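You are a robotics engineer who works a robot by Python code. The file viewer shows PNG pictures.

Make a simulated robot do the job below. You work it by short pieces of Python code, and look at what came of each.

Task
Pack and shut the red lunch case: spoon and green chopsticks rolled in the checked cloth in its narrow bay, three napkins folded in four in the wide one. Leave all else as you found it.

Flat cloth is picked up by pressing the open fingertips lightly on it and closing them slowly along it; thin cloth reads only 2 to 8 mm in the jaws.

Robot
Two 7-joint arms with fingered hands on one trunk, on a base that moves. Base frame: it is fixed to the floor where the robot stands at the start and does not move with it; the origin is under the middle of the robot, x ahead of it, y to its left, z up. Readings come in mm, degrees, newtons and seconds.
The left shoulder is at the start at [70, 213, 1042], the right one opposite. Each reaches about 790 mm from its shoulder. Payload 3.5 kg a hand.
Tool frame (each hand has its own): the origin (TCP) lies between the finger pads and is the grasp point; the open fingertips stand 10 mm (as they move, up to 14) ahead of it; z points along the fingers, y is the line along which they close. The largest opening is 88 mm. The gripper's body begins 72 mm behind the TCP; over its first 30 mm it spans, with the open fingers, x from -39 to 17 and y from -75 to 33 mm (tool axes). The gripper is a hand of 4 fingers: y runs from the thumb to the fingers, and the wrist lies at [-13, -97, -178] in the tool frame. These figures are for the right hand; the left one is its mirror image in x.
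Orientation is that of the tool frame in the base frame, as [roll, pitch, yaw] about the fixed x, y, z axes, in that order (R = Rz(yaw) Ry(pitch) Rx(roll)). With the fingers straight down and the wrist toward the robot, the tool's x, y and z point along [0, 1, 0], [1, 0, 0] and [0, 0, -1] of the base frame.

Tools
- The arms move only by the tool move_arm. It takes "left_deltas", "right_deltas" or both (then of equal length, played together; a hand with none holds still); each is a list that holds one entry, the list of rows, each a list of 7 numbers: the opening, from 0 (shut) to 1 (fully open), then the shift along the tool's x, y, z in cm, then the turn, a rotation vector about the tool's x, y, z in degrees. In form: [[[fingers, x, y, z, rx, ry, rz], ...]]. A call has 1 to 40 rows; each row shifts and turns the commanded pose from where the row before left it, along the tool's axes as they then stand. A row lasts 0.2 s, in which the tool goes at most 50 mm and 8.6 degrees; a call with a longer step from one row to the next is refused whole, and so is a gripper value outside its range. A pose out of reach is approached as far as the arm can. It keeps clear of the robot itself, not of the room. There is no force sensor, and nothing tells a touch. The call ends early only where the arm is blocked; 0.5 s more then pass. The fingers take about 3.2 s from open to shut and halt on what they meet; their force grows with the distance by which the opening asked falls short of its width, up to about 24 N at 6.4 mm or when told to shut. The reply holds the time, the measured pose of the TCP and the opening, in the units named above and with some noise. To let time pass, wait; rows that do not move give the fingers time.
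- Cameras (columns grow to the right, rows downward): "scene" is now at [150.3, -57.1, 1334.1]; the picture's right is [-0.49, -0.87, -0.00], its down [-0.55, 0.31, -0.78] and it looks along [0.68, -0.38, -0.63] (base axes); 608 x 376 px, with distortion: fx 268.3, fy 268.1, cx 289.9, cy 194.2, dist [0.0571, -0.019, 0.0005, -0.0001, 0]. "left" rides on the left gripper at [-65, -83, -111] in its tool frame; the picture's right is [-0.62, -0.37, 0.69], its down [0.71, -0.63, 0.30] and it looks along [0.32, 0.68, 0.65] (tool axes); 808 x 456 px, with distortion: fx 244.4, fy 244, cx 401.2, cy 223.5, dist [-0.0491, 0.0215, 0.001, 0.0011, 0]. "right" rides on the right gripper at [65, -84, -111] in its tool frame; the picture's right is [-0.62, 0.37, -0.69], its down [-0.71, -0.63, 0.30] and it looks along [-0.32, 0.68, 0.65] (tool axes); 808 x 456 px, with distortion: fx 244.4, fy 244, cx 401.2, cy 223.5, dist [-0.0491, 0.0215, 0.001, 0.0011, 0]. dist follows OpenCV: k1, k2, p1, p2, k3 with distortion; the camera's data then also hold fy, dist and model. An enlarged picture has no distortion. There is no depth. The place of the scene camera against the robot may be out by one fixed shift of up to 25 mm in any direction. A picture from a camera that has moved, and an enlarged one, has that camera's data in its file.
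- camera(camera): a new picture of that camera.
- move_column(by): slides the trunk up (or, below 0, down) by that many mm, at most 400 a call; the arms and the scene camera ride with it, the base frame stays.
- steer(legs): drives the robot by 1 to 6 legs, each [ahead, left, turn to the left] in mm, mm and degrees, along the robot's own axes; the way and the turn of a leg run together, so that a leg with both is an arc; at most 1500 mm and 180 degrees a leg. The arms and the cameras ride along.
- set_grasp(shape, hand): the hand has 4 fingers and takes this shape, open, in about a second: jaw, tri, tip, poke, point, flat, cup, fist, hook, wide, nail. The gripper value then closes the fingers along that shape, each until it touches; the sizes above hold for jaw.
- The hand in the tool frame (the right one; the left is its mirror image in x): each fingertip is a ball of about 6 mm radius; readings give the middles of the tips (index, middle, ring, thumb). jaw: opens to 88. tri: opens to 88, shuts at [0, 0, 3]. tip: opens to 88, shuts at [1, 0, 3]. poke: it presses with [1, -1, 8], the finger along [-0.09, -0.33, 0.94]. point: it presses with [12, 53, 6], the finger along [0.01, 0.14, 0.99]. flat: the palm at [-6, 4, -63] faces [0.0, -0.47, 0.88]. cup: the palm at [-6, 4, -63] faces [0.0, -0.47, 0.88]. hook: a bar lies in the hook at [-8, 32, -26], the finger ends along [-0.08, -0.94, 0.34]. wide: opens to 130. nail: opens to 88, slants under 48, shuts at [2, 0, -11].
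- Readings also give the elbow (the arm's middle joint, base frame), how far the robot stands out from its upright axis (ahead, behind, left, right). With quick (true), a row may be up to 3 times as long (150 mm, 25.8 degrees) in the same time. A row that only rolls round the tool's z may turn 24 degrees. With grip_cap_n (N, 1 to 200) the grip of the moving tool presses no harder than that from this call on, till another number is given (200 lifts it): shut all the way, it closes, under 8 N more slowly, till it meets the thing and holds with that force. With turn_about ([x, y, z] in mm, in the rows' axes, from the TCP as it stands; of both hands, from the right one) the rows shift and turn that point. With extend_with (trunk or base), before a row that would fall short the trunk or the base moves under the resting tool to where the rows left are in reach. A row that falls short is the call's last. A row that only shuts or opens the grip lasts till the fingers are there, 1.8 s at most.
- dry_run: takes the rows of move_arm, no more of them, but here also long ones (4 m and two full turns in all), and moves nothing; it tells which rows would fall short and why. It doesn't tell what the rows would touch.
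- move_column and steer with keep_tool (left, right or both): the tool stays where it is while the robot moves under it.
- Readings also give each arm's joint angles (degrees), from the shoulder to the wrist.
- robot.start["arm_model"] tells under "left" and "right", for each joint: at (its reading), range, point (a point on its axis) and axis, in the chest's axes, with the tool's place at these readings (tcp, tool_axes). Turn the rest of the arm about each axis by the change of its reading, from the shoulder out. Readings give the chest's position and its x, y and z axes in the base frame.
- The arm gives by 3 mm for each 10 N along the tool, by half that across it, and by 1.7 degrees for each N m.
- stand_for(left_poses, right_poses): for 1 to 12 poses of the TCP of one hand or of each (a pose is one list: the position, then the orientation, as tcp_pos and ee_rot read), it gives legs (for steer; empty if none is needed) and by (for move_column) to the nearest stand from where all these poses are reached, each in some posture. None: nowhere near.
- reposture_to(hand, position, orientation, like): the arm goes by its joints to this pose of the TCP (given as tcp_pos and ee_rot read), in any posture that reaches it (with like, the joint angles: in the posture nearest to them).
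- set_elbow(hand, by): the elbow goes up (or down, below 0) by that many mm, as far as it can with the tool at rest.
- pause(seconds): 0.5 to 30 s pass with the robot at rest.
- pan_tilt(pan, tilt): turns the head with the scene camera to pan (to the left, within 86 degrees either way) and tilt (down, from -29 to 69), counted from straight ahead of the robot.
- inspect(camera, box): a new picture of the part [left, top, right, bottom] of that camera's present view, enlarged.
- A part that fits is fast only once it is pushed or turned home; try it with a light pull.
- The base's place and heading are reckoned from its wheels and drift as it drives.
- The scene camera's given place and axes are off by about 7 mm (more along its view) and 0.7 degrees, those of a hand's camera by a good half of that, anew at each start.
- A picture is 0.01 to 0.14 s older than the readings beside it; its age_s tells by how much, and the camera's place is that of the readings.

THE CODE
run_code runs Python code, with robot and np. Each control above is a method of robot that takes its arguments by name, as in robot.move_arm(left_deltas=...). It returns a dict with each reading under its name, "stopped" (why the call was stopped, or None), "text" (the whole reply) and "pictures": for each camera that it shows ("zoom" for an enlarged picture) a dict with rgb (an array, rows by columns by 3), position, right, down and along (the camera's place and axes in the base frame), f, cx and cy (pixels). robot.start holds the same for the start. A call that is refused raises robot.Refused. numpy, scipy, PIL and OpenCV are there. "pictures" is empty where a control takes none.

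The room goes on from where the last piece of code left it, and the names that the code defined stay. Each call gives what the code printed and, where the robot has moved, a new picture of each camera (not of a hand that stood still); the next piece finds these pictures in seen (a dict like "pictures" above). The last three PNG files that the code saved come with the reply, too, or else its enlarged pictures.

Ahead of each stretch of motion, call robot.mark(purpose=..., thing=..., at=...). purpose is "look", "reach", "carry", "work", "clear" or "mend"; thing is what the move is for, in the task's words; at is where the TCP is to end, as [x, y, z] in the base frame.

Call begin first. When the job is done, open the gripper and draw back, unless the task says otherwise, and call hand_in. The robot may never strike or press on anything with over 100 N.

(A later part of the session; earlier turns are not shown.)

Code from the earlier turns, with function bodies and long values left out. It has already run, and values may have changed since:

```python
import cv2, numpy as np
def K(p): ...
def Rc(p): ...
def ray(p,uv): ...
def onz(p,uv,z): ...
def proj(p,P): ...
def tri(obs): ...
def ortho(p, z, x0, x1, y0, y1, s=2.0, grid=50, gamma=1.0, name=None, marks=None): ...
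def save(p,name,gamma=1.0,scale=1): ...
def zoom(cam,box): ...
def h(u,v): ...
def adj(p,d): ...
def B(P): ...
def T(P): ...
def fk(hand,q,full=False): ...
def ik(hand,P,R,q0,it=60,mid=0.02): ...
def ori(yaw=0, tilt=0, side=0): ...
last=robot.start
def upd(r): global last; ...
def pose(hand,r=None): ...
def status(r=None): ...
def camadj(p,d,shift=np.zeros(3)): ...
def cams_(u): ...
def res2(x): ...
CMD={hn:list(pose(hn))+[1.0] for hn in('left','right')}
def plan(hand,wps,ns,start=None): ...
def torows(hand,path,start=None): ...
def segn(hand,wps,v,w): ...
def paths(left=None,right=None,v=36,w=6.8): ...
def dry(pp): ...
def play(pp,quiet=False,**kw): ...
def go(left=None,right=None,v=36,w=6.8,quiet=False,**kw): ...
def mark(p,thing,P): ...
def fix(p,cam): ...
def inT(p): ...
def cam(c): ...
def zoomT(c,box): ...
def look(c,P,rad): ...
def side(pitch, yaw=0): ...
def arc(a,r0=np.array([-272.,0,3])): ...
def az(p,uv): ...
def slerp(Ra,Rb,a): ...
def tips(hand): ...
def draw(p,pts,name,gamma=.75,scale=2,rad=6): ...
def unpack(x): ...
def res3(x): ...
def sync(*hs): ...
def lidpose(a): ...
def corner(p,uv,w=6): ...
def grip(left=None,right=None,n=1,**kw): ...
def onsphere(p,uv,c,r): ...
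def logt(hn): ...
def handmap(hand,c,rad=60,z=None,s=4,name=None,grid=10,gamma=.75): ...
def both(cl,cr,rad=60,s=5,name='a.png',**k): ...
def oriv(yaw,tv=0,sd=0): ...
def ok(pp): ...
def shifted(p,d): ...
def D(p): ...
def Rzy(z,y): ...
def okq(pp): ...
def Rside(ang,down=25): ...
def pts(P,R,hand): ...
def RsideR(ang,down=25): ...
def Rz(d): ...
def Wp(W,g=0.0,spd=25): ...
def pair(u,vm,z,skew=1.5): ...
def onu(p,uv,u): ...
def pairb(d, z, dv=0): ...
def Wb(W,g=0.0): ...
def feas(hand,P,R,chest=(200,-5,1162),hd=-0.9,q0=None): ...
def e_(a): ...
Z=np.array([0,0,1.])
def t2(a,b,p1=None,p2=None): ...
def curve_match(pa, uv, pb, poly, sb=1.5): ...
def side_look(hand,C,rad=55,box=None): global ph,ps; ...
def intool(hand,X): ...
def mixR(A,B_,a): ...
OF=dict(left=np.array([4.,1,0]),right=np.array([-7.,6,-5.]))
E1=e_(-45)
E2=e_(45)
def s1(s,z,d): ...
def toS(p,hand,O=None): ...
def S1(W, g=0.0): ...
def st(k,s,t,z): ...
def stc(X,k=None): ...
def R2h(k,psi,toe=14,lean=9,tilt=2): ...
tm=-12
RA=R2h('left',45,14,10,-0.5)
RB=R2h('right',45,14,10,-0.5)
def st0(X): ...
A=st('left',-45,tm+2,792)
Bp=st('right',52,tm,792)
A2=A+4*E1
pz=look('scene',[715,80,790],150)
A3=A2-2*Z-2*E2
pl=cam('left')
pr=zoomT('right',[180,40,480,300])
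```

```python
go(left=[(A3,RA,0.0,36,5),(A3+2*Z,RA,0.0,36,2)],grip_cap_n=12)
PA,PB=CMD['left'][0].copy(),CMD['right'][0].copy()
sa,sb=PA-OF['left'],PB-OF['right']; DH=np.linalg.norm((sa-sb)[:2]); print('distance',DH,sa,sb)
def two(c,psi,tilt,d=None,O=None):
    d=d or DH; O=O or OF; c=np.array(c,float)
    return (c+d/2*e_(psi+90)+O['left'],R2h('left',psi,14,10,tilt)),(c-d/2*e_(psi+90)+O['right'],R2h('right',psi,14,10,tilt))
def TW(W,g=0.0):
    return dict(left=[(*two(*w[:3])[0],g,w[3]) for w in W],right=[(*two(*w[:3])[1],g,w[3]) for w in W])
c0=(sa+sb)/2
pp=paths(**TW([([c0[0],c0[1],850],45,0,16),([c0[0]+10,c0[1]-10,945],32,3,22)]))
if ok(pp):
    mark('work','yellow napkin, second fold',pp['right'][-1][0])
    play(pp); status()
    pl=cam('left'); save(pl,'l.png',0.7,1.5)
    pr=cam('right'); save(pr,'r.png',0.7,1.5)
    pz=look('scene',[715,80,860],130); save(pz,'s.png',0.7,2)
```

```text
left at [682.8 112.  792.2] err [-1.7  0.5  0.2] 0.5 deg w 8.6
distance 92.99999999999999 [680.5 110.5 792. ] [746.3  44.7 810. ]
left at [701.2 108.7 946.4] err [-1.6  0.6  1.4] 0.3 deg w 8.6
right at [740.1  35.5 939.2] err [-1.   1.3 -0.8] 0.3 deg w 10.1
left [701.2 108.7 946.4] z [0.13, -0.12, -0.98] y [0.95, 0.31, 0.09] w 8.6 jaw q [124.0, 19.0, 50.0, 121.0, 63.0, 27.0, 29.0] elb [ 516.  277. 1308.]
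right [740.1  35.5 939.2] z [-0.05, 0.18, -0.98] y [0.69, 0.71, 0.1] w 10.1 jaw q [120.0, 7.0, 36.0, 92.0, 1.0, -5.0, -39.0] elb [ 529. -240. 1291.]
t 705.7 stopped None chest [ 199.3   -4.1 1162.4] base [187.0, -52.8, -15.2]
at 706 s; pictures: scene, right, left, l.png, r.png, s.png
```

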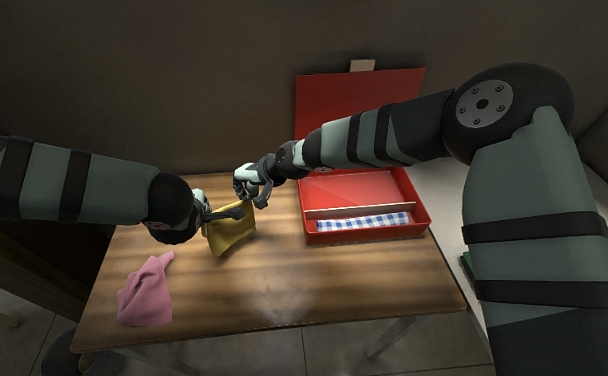

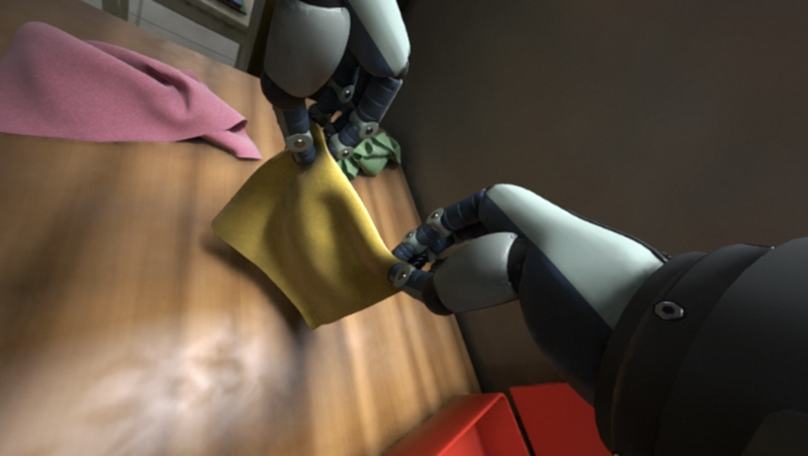

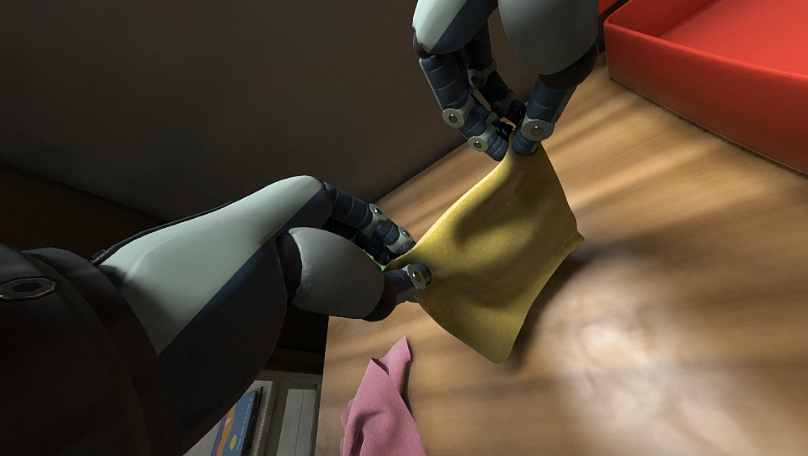

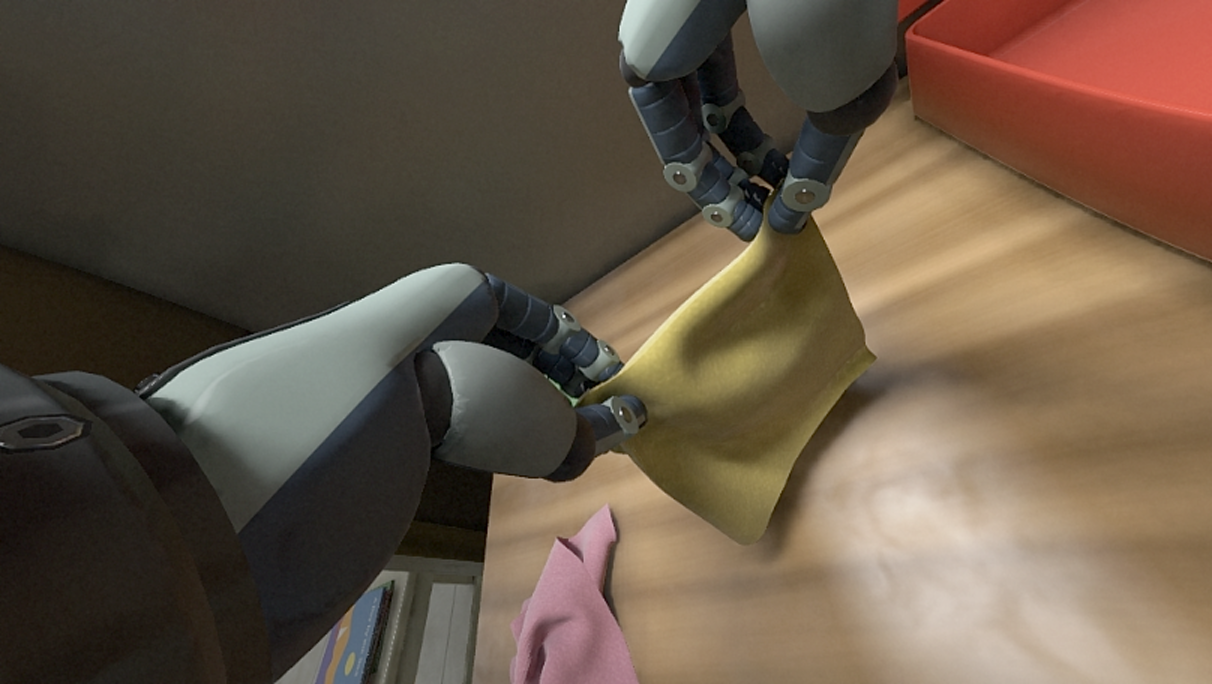

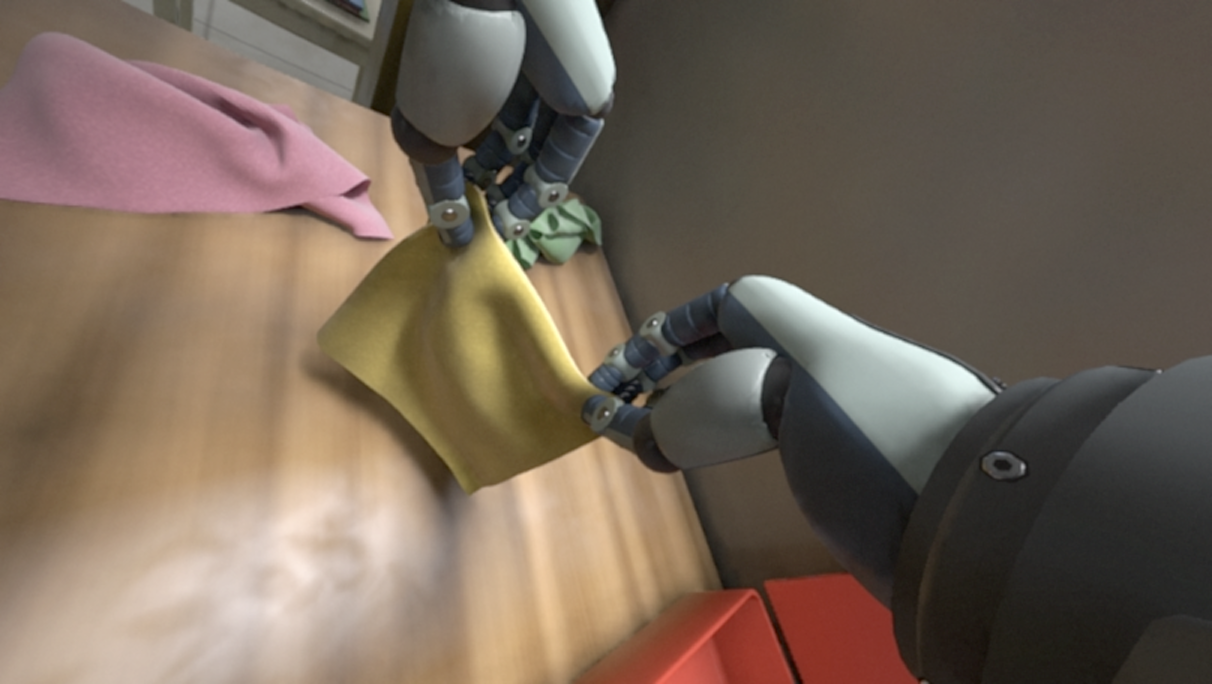

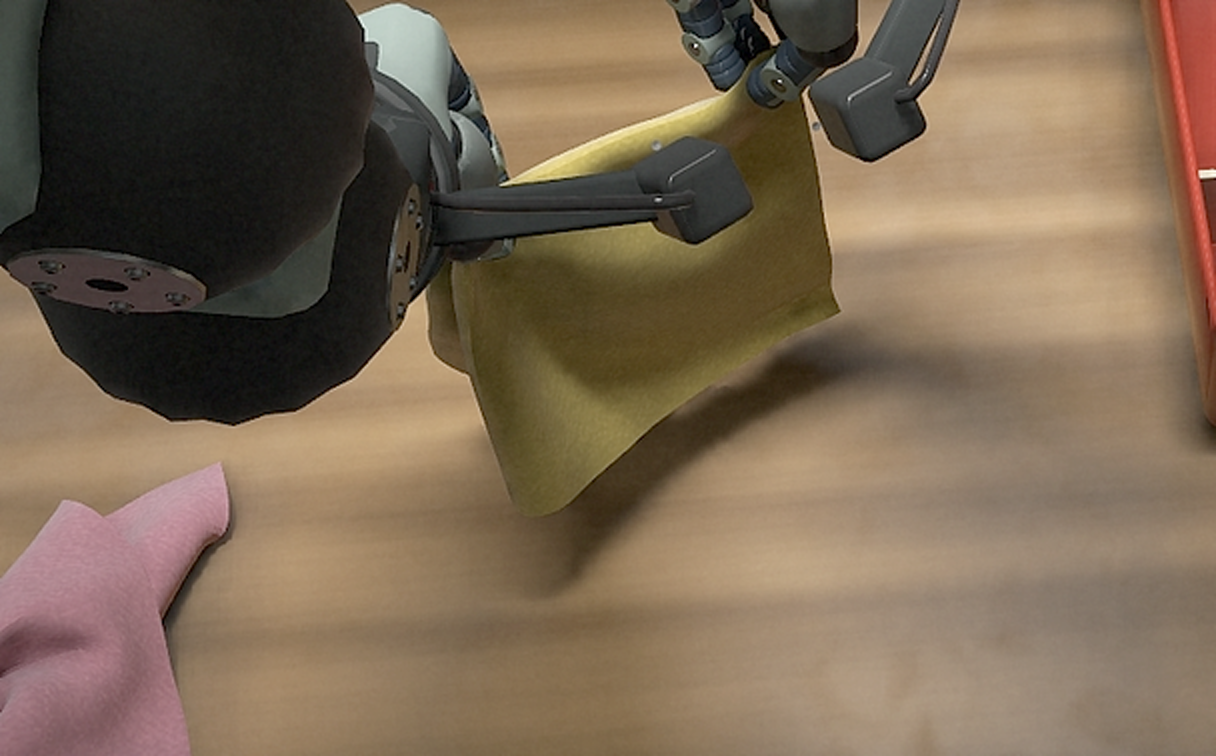

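```python
pz=look('scene',[820,-270,830],170); save(pz,'s.png',0.8,2)
for ch in [(200,-125,1162),(200,-125,1100)]:
  for c,tl_ in(([925,-330,925],32),([890,-330,890],25),([810,-330,803],5)):
    (a,Ra),(b,Rb)=two(c,0,tl_)
    print(ch,c,feas('left',a,Ra,ch),feas('right',b,Rb,ch))
```

```text
(200, -125, 1162) [925, -330, 925] ([73, -23, 98, 8, 2, 18, -101], 43, 3, 0) ([103, 28, 21, 67, -25, 14, -48], 0, 0, 51)
(200, -125, 1162) [890, -330, 890] ([77, -16, 80, 31, 15, 28, -74], 0, 0, 7) ([104, 30, 19, 74, -22, 13, -48], 0, 0, 53)
(200, -125, 1162) [810, -330, 803] ([73, -15, 80, 36, 32, 24, -60], 0, 0, 8) ([102, 30, 19, 79, -12, 5, -43], 0, 0, 53)
(200, -125, 1100) [925, -330, 925] ([85, -18, 83, 27, 17, 26, -76], 0, 0, 5) ([112, 31, 23, 73, -18, 11, -49], 0, 0, 54)
(200, -125, 1100) [890, -330, 890] ([86, -13, 80, 40, 25, 30, -65], 0, 0, 10) ([114, 33, 22, 80, -15, 10, -49], 0, 0, 56)
(200, -125, 1100) [810, -330, 803] ([83, -12, 79, 46, 40, 23, -49], 0, 0, 11) ([112, 34, 20, 87, -5, 3, -44], 0, 0, 57)
at 706 s; pictures: s.png
```

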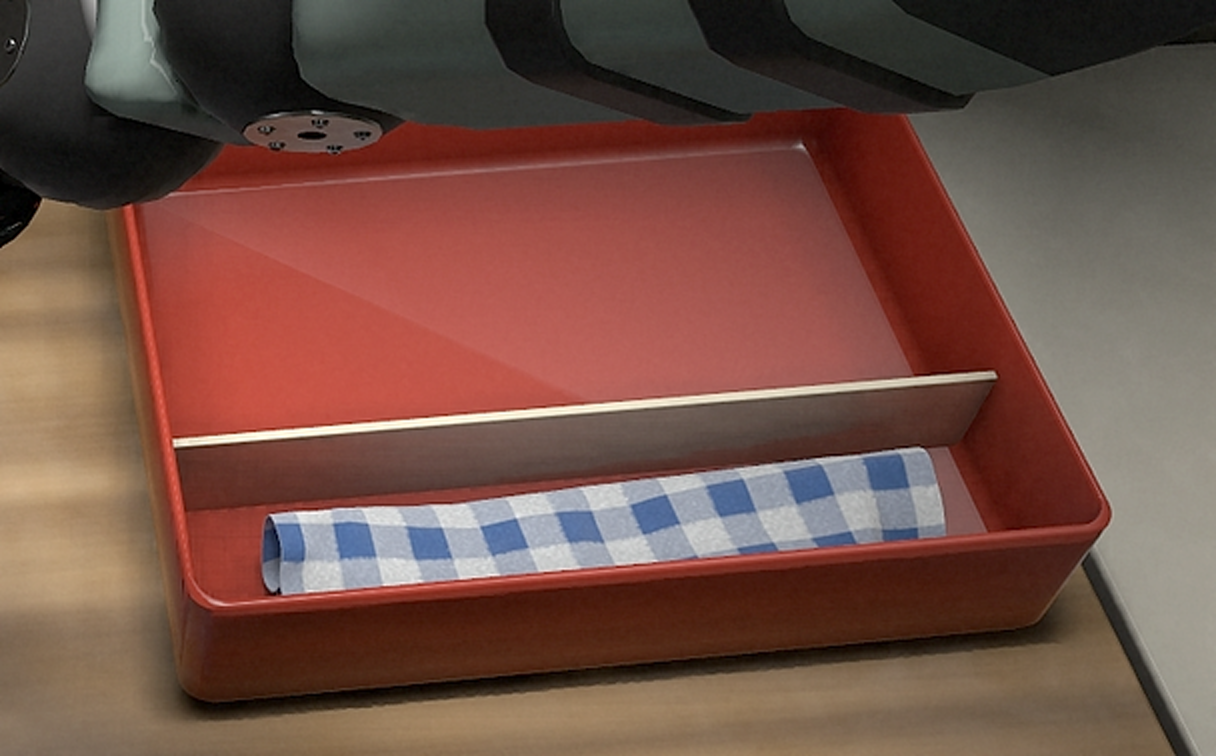

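```python
print('divider',onz(pz,h(175,443),831),onz(pz,h(995,376),831))
print('floor far',onz(pz,h(803,146),787),onz(pz,h(170,194),787),'right',onz(pz,h(912,372),787))
print('rim',onz(pz,h(130,215),852),onz(pz,h(185,570),852),onz(pz,h(915,125),852),onz(pz,h(1100,490),852))
for ch in [(235,-135,1162),(250,-120,1162),(260,-60,1162)]:
  for c,tl_ in(([930,-330,925],32),([810,-330,803],5),([930,-215,925],32),([810,-215,803],5)):
    (a,Ra),(b,Rb)=two(c,0,tl_)
    print(ch,c,feas('left',a,Ra,ch),feas('right',b,Rb,ch))
print(last['text'])
```

```text
divider [ 778.  -118.7  831. ] [ 777.7 -434.5  831. ]
floor far [ 944.1 -428.8  787. ] [ 943.5 -140.8  787. ] right [ 814.4 -430.5  787. ]
rim [ 874.4 -113.   852. ] [ 709.7 -112.   852. ] [ 891.5 -439.1  852. ] [ 710.1 -437.7  852. ]
(235, -135, 1162) [930, -330, 925] ([81, -10, 74, 45, 12, 35, -69], 0, 0, 13) ([107, 30, 19, 78, -26, 20, -52], 0, 0, 53)
(235, -135, 1162) [810, -330, 803] ([76, -7, 77, 56, 34, 32, -50], 0, 0, 16) ([105, 32, 17, 90, -13, 12, -45], 0, 0, 54)
(235, -135, 1162) [930, -215, 925] ([95, 8, 54, 70, 8, 36, -51], 0, 0, 31) ([105, 21, 31, 82, -13, 30, -50], 0, 0, 44)
(235, -135, 1162) [810, -215, 803] ([89, 10, 57, 80, 26, 28, -36], 0, 0, 33) ([101, 23, 32, 93, 2, 23, -39], 0, 0, 46)
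(250, -120, 1162) [930, -330, 925] ([81, -10, 76, 47, 12, 39, -70], 0, 0, 13) ([109, 33, 16, 82, -29, 20, -54], 0, 0, 55)
(250, -120, 1162) [810, -330, 803] ([74, -8, 80, 57, 36, 36, -51], 0, 0, 15) ([107, 35, 14, 93, -15, 13, -48], 0, 0, 51)
(250, -120, 1162) [930, -215, 925] ([94, 8, 56, 73, 9, 40, -51], 0, 0, 31) ([107, 23, 28, 87, -16, 32, -51], 0, 0, 46)
(250, -120, 1162) [810, -215, 803] ([88, 9, 59, 82, 28, 32, -35], 0, 0, 32) ([103, 25, 29, 97, -1, 24, -40], 0, 0, 47)
(260, -60, 1162) [930, -330, 925] ([73, -23, 88, 24, 5, 34, -89], 44, 3, 0) ([109, 39, 13, 78, -34, 13, -56], 0, 0, 50)
(260, -60, 1162) [810, -330, 803] ([66, -20, 93, 40, 30, 41, -70], 0, 0, 3) ([108, 40, 8, 90, -21, 6, -51], 0, 0, 54)
(260, -60, 1162) [930, -215, 925] ([88, 1, 66, 66, 13, 42, -58], 0, 0, 24) ([110, 29, 20, 88, -24, 28, -54], 0, 0, 52)
(260, -60, 1162) [810, -215, 803] ([81, 1, 70, 74, 35, 36, -39], 0, 0, 24) ([106, 31, 19, 98, -10, 20, -45], 0, 0, 46)
time_s: 705.7
left_tcp_pos: [706.3, -67.9, 946.4]
left_ee_rot: [174.7, 8.7, 93.1]
left_gripper_width: 8.6
left_shape: jaw
left_fingertips: [[-3.5, 8.4, 1.2], [9.7, 9.8, 2.1], [22.0, 5.9, 0.4], [-1.4, -3.9, 0.8]]
left_joint angles: [124.1, 18.7, 50.4, 121.2, 62.6, 27.0, 29.1]
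left_elbow: [568.9, 141.0, 1308.0]
right_tcp_pos: [725.9, -148.4, 939.2]
right_ee_rot: [174.4, -9.1, 122.5]
right_gripper_width: 10.1
right_shape: jaw
right_fingertips: [[4.1, 8.0, 1.9], [-9.4, 10.1, 1.2], [-23.3, 6.1, -0.4], [0.5, -3.6, 0.3]]
right_joint angles: [120.3, 6.7, 35.7, 91.6, 0.7, -4.7, -39.0]
right_elbow: [453.0, -362.9, 1290.8]
left joints allow a turn about the tool's z of: [230.0, -200.0]
right joints allow a turn about the tool's z of: [60.0, -90.0]
trunk travel left (down, up): [-726.0, 114.0]
robot x, y, heading: [187.0, -52.8, -15.2]
stands out: [600.0, 260.0, 350.0, 300.0]
chest position: [192.1, -53.2, 1162.4]
chest axes: [[0.9652, -0.2616, -0.0036], [0.2616, 0.9652, -0.0002], [0.0036, -0.0007, 1.0]]
head pan, tilt: [-5.1, 50.1]
at 706 s; pictures: none, as the robot has not moved
```

```python
pp=paths(**TW([([745,20,988],15,10,24),([765,-45,995],0,16,26)]))
if ok(pp):
    mark('carry','yellow napkin folded in four',[806,-375,800])
    play(pp)
    r=upd(robot.steer(legs=[[35,-125,0]])); sync('left','right'); status()
    pz=look('scene',[830,-270,830],175); save(pz,'s.png',0.8,2)
    pl=cam('left'); save(pl,'l.png',0.7,1.5)
    pr=cam('right'); save(pr,'r.png',0.7,1.5)
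print(CMD)
```

```text
left at [768.2   2.8 995.2] err [-0.8  0.3  0.2] 0.2 deg w 8.6
right at [756.4 -84.9 988.7] err [-1.6  0.6 -1.3] 0.3 deg w 10.1
left [ 801.5 -126.1  995.1] z [0.27, -0.17, -0.95] y [0.92, -0.24, 0.3] w 8.6 jaw q [122.0, 18.0, 53.0, 108.0, 34.0, 30.0, -19.0] elb [ 557.  147. 1301.]
right [ 790.4 -213.8  988.5] z [0.27, 0.18, -0.95] y [0.92, 0.24, 0.31] w 10.1 jaw q [134.0, 19.0, 31.0, 115.0, 13.0, 28.0, -21.0] elb [ 518. -431. 1341.]
t 710.0 stopped None chest [ 233.1 -131.6 1163.2] base [190.2, -181.7, -15.3]
{'left': [array([ 801.5, -126.1,  995.1]), array([[ 0.3,  0.9,  0.3],
       [ 1. , -0.2, -0.2],
       [-0.1,  0.3, -0.9]]), 0.0], 'right': [array([ 790.4, -213.8,  988.5]), array([[-0.3,  0.9,  0.3],
       [ 1. ,  0.2,  0.2],
       [ 0.1,  0.3, -0.9]]), 0.0]}
at 711 s; pictures: scene, right, left, s.png, l.png, r.png
```

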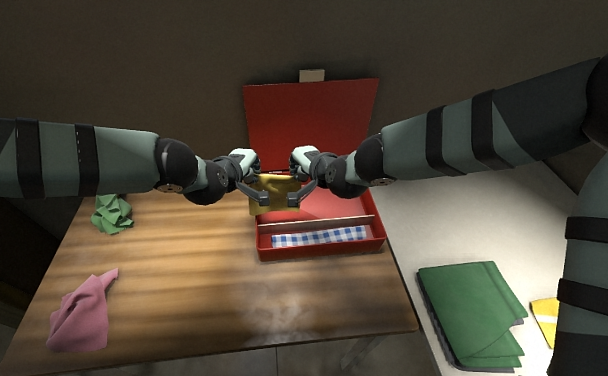

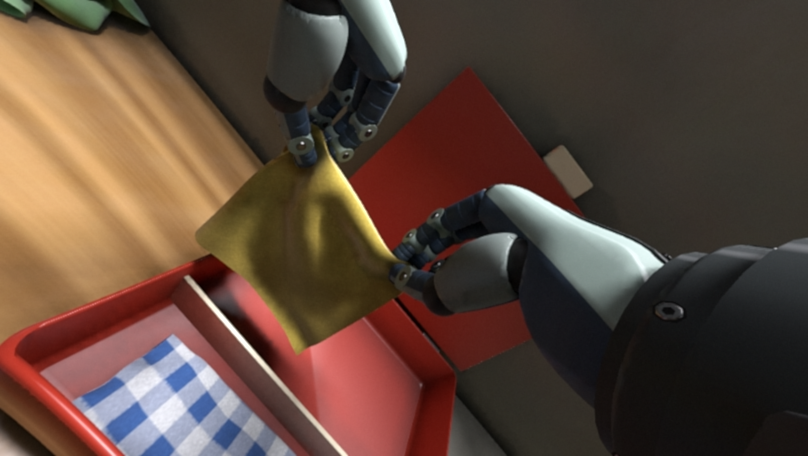

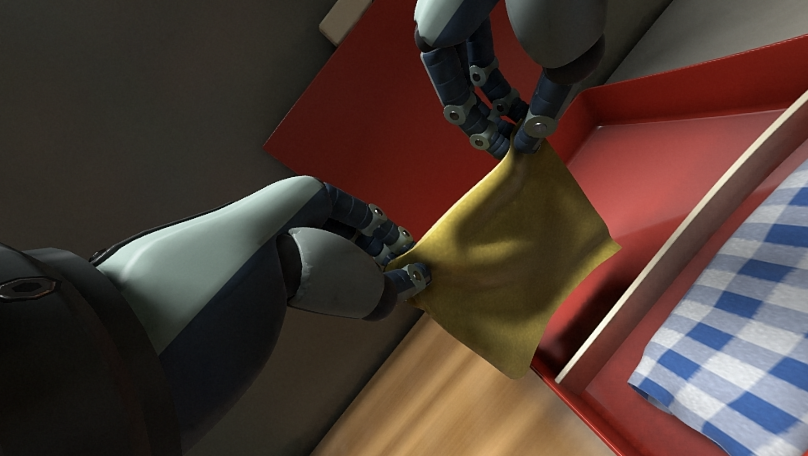

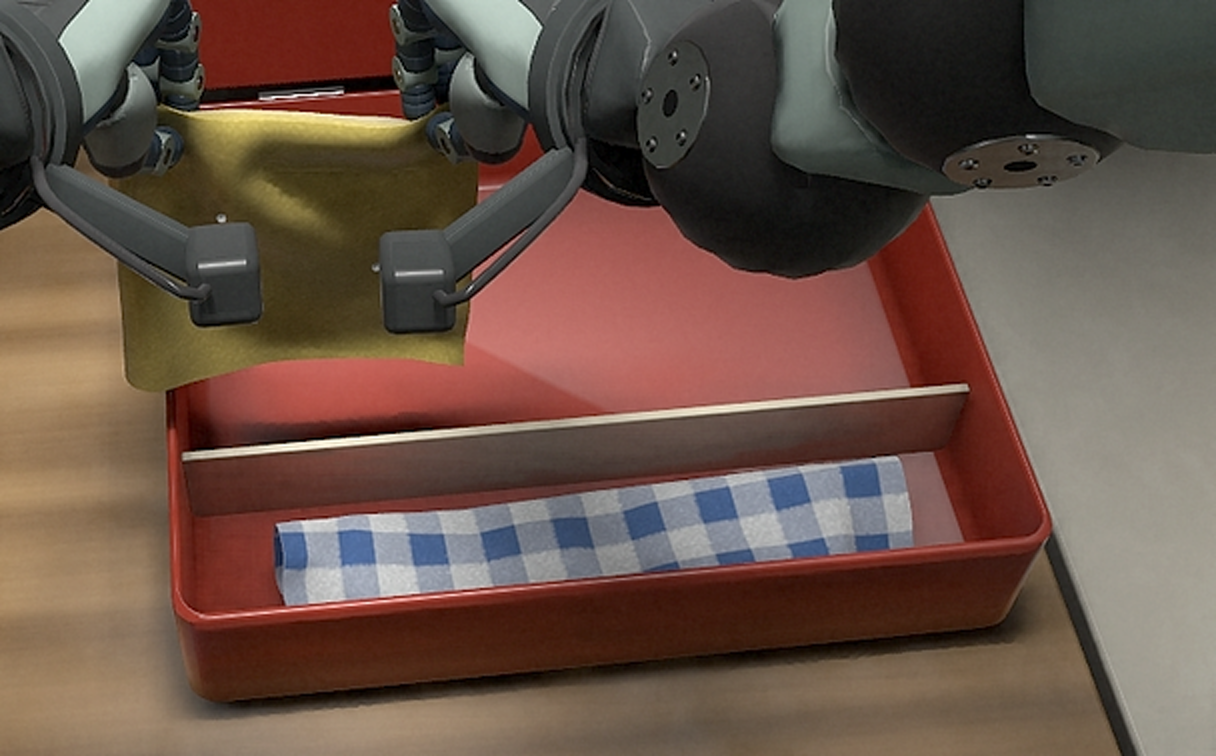

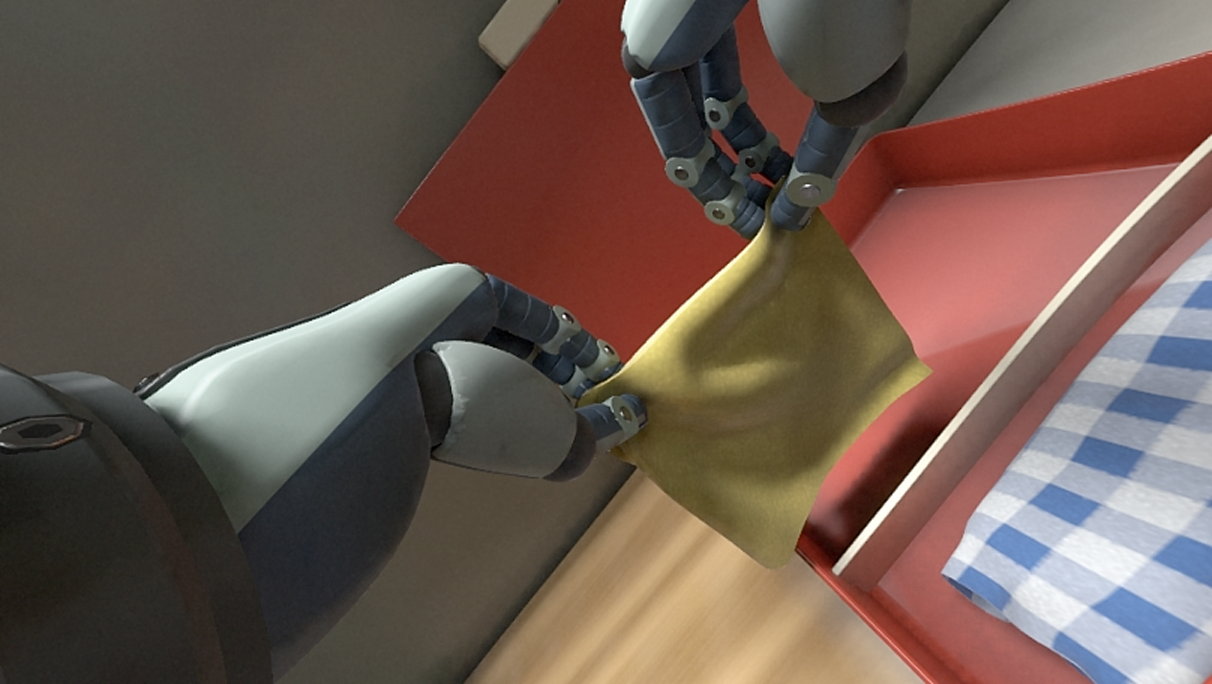

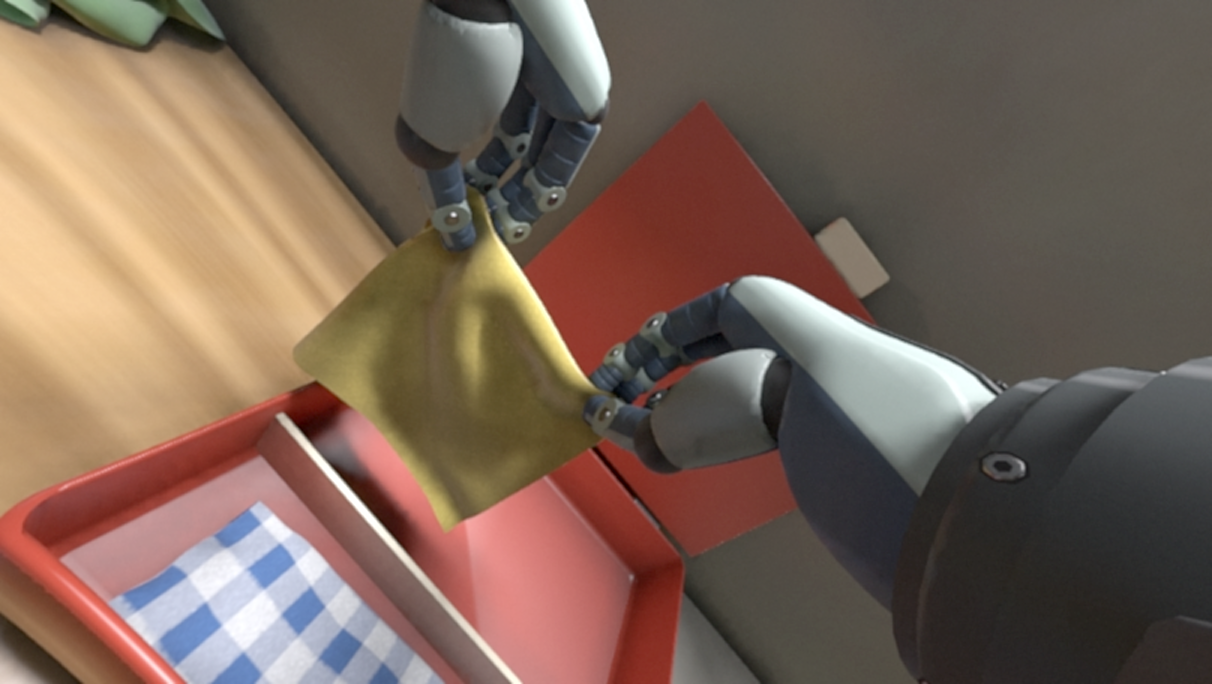

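```python
print('scene divider',onz(pz,h(184,456),831),onz(pz,h(968,387),831))
print('left divider',onz(pl,np.array((836,571))/1.5,831),onz(pl,np.array((1208,145))/1.5,831),'far right floor',onz(pl,np.array((898,189))/1.5,787))
print('right divider',onz(pr,np.array((279,416))/1.5,825.5),onz(pr,np.array((505,680))/1.5,825.5),'far right floor',onz(pr,np.array((632,577))/1.5,781.5),'rim',onz(pr,np.array((684,562))/1.5,846.5))
pls=toS(pl,'left',OF); prs=toS(pr,'right',OF)
print('right low',tri([(pz,h(464,365)),(pls,np.array((931,372))/1.5),(prs,np.array((446,531))/1.5)]))
print('left low',tri([(pz,h(138,390)),(pls,np.array((780,568))/1.5),(prs,np.array((295,355))/1.5)]))
print(pose('left')[0]-OF['left'],pose('right')[0]-OF['right'])
```

```text
scene divider [ 778.7 -116.6  831. ] [ 779.3 -435.5  831. ]
left divider [ 781.9 -117.1  831. ] [ 782.8 -400.7  831. ] far right floor [ 952.4 -434.9  787. ]
right divider [ 769.8 -112.6  825.5] [ 769.2 -316.7  825.5] far right floor [ 938.7 -422.3  781.5] rim [ 941.  -427.2  846.5]
right low (array([ 782.5, -228.3,  872.4]), [0.7, 0.0, 0.6])
left low (array([ 780.5, -104.3,  874.2]), [1.4, 1.3, 0.6])
[ 797.5 -127.1  995.1] [ 797.4 -219.8  993.5]
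at 711 s; pictures: none, as the robot has not moved
```

```python
OF=dict(left=np.array([4.,1,0]),right=np.array([-7.,6,-5.]))
vc=-337
W=[([885,-305,985],0,28,28),([908,vc,930],0,34,20),([930,vc,914],0,36,12),([919,vc,903],0,34,9),([884,vc,888],0,26,12),([846,vc,852],0,14,14)]
W2=[([808,vc,812],0,-4,12)]
print(ok(paths(**TW(W+W2))))
pp=paths(**TW(W))
if ok(pp):
    play(pp); status()
    pz=look('scene',[870,-335,810],100); save(pz,'s.png',0.7,2)
    pl=cam('left'); save(pl,'l.png',0.6,1.5)
    pr=cam('right'); save(pr,'r.png',0.6,1.5)
```

```text
True
left at [ 850.6 -289.9  853. ] err [ 0.6 -0.4  1. ] 0.3 deg w 8.6
right at [ 839.  -376.7  847.6] err [0.  0.8 0.6] 0.1 deg w 10.1
left [ 850.6 -289.9  853. ] z [0.24, -0.17, -0.96] y [0.93, -0.24, 0.28] w 8.6 jaw q [90.0, -13.0, 58.0, 56.0, 30.0, 27.0, -32.0] elb [ 583.  -15. 1146.]
right [ 839.  -376.7  847.6] z [0.24, 0.17, -0.96] y [0.93, 0.24, 0.28] w 10.1 jaw q [110.0, 33.0, 15.0, 90.0, -17.0, 15.0, -48.0] elb [ 538. -504. 1224.]
t 716.3 stopped None chest [ 233.7 -133.  1162.6] base [190.2, -181.7, -15.3]
at 716 s; pictures: scene, right, left, s.png, l.png, r.png
```

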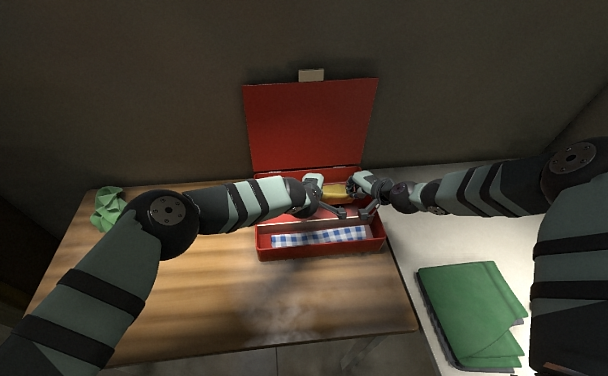

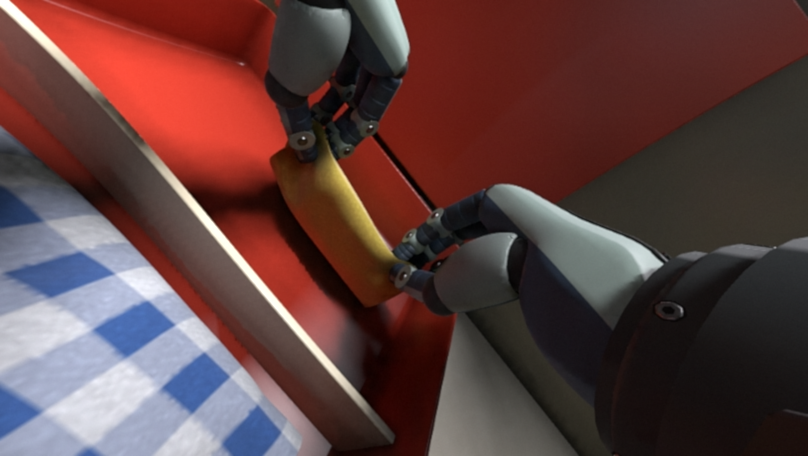

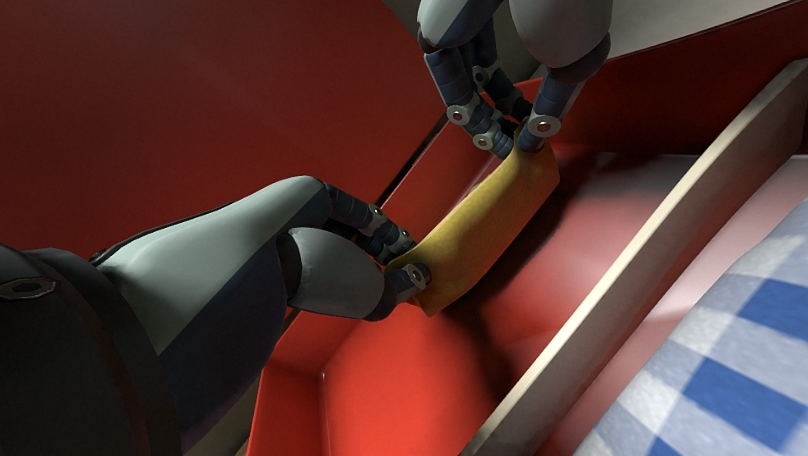

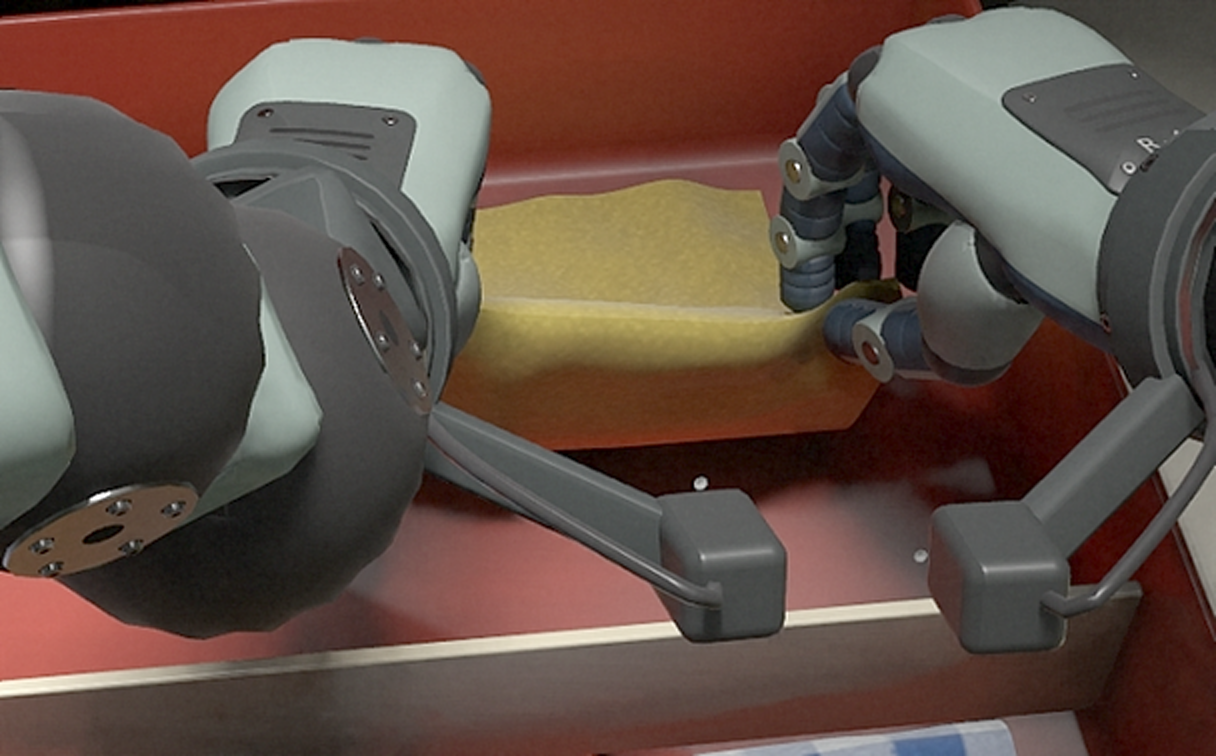

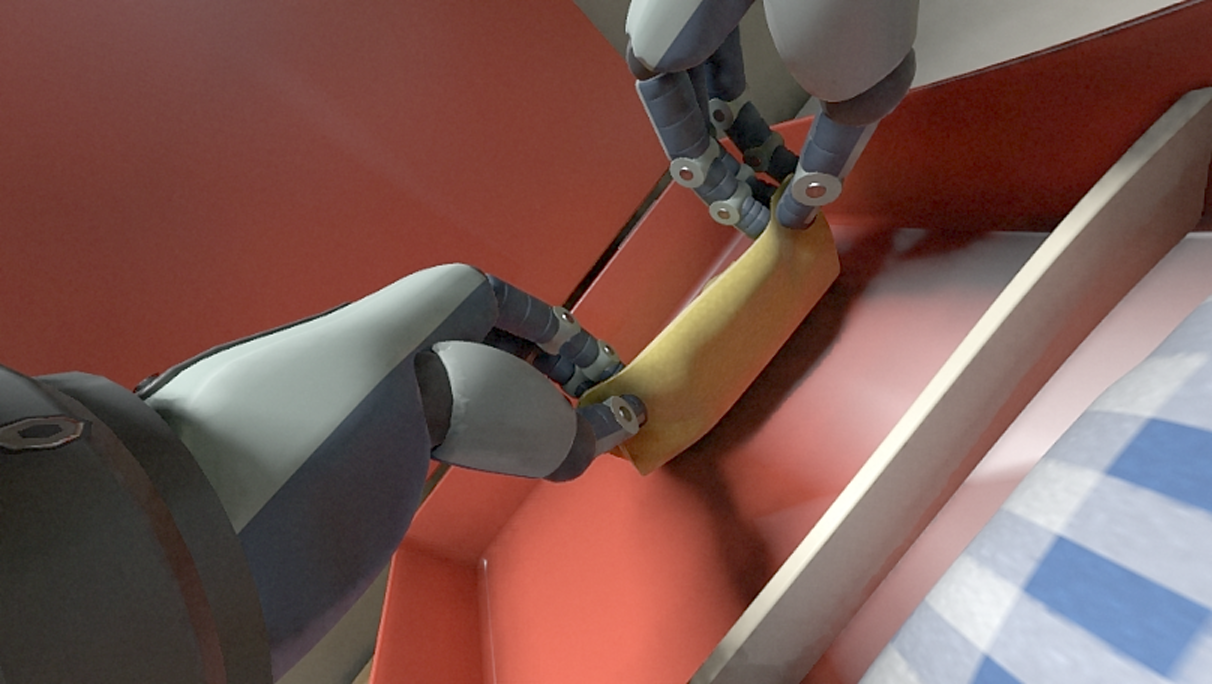

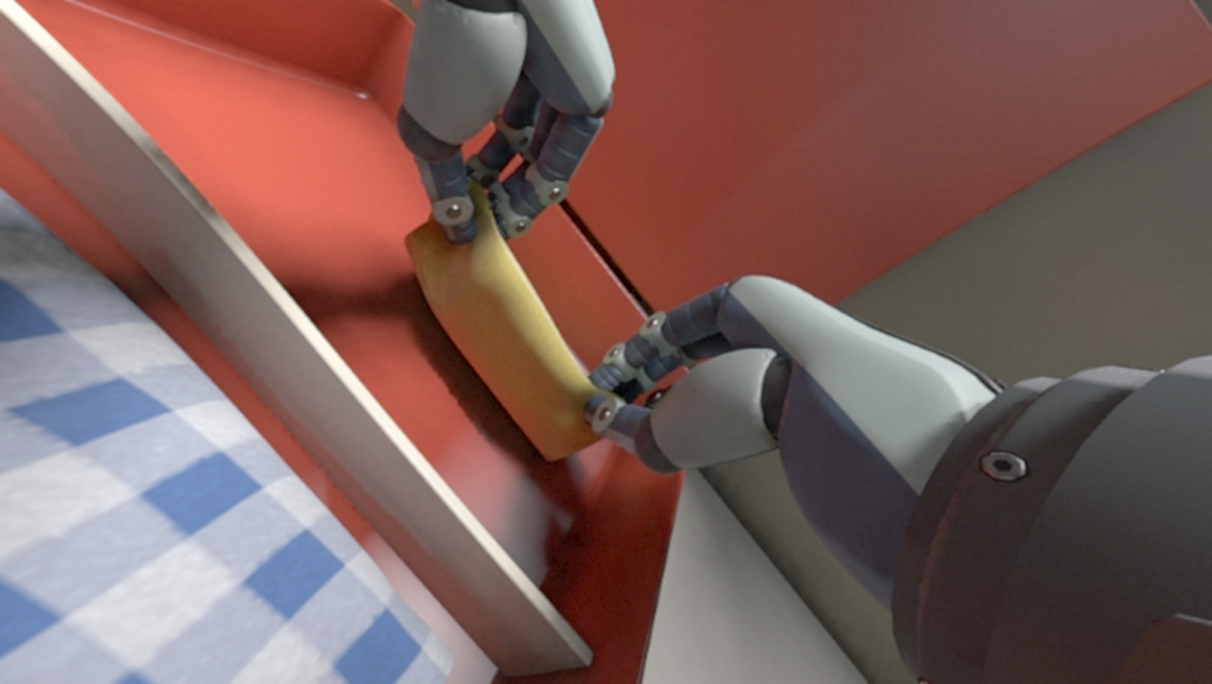

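```python
play(paths(**TW([([812,vc,812],0,-2,12)])))
mark('clear','yellow napkin',two([820,vc,930],0,10)[1][0])
def TWg(W): return dict(left=[(*two(*w[:3],d=w[5] if len(w)>5 else None)[0],w[4],w[3],w[6] if len(w)>6 else 1) for w in W],right=[(*two(*w[:3],d=w[5] if len(w)>5 else None)[1],w[4],w[3],w[6] if len(w)>6 else 1) for w in W])
play(paths(**TWg([([813,vc,814],0,-4,12,0.3,DH,5),([811,vc,850],0,-4,12,0.3,DH),([815,vc+10,935],0,10,28,0.33,DH+30)])))
status()
pz=look('scene',[860,-335,800],100); save(pz,'s.png',0.7,2)
pl=cam('left'); save(pl,'l.png',0.6,1.5)
pr=cam('right'); save(pr,'r.png',0.6,1.5)
```

```text
left at [ 816.3 -290.1  813. ] err [ 0.3 -0.6  1. ] 0.3 deg w 8.6
right at [ 805.  -377.1  807.6] err [-0.   0.4  0.6] 0.2 deg w 8.6
left at [ 819.9 -264.4  935.9] err [0.9 0.1 0.9] 0.1 deg w 28.9
right at [ 808.8 -381.9  930.7] err [0.8 0.6 0.7] 0.1 deg w 28.1
left [ 819.9 -264.4  935.9] z [0.17, -0.17, -0.97] y [0.95, -0.24, 0.21] w 28.9 jaw q [101.0, -3.0, 68.0, 76.0, 45.0, 26.0, -24.0] elb [ 591.   31. 1211.]
right [ 808.8 -381.9  930.7] z [0.17, 0.17, -0.97] y [0.95, 0.24, 0.21] w 28.1 jaw q [130.0, 36.0, 11.0, 103.0, -7.0, 9.0, -44.0] elb [ 496. -519. 1297.]
t 721.1 stopped None chest [ 233.6 -133.  1163.8] base [190.2, -181.7, -15.3]
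at 721 s; pictures: scene, right, left, s.png, l.png, r.png
```

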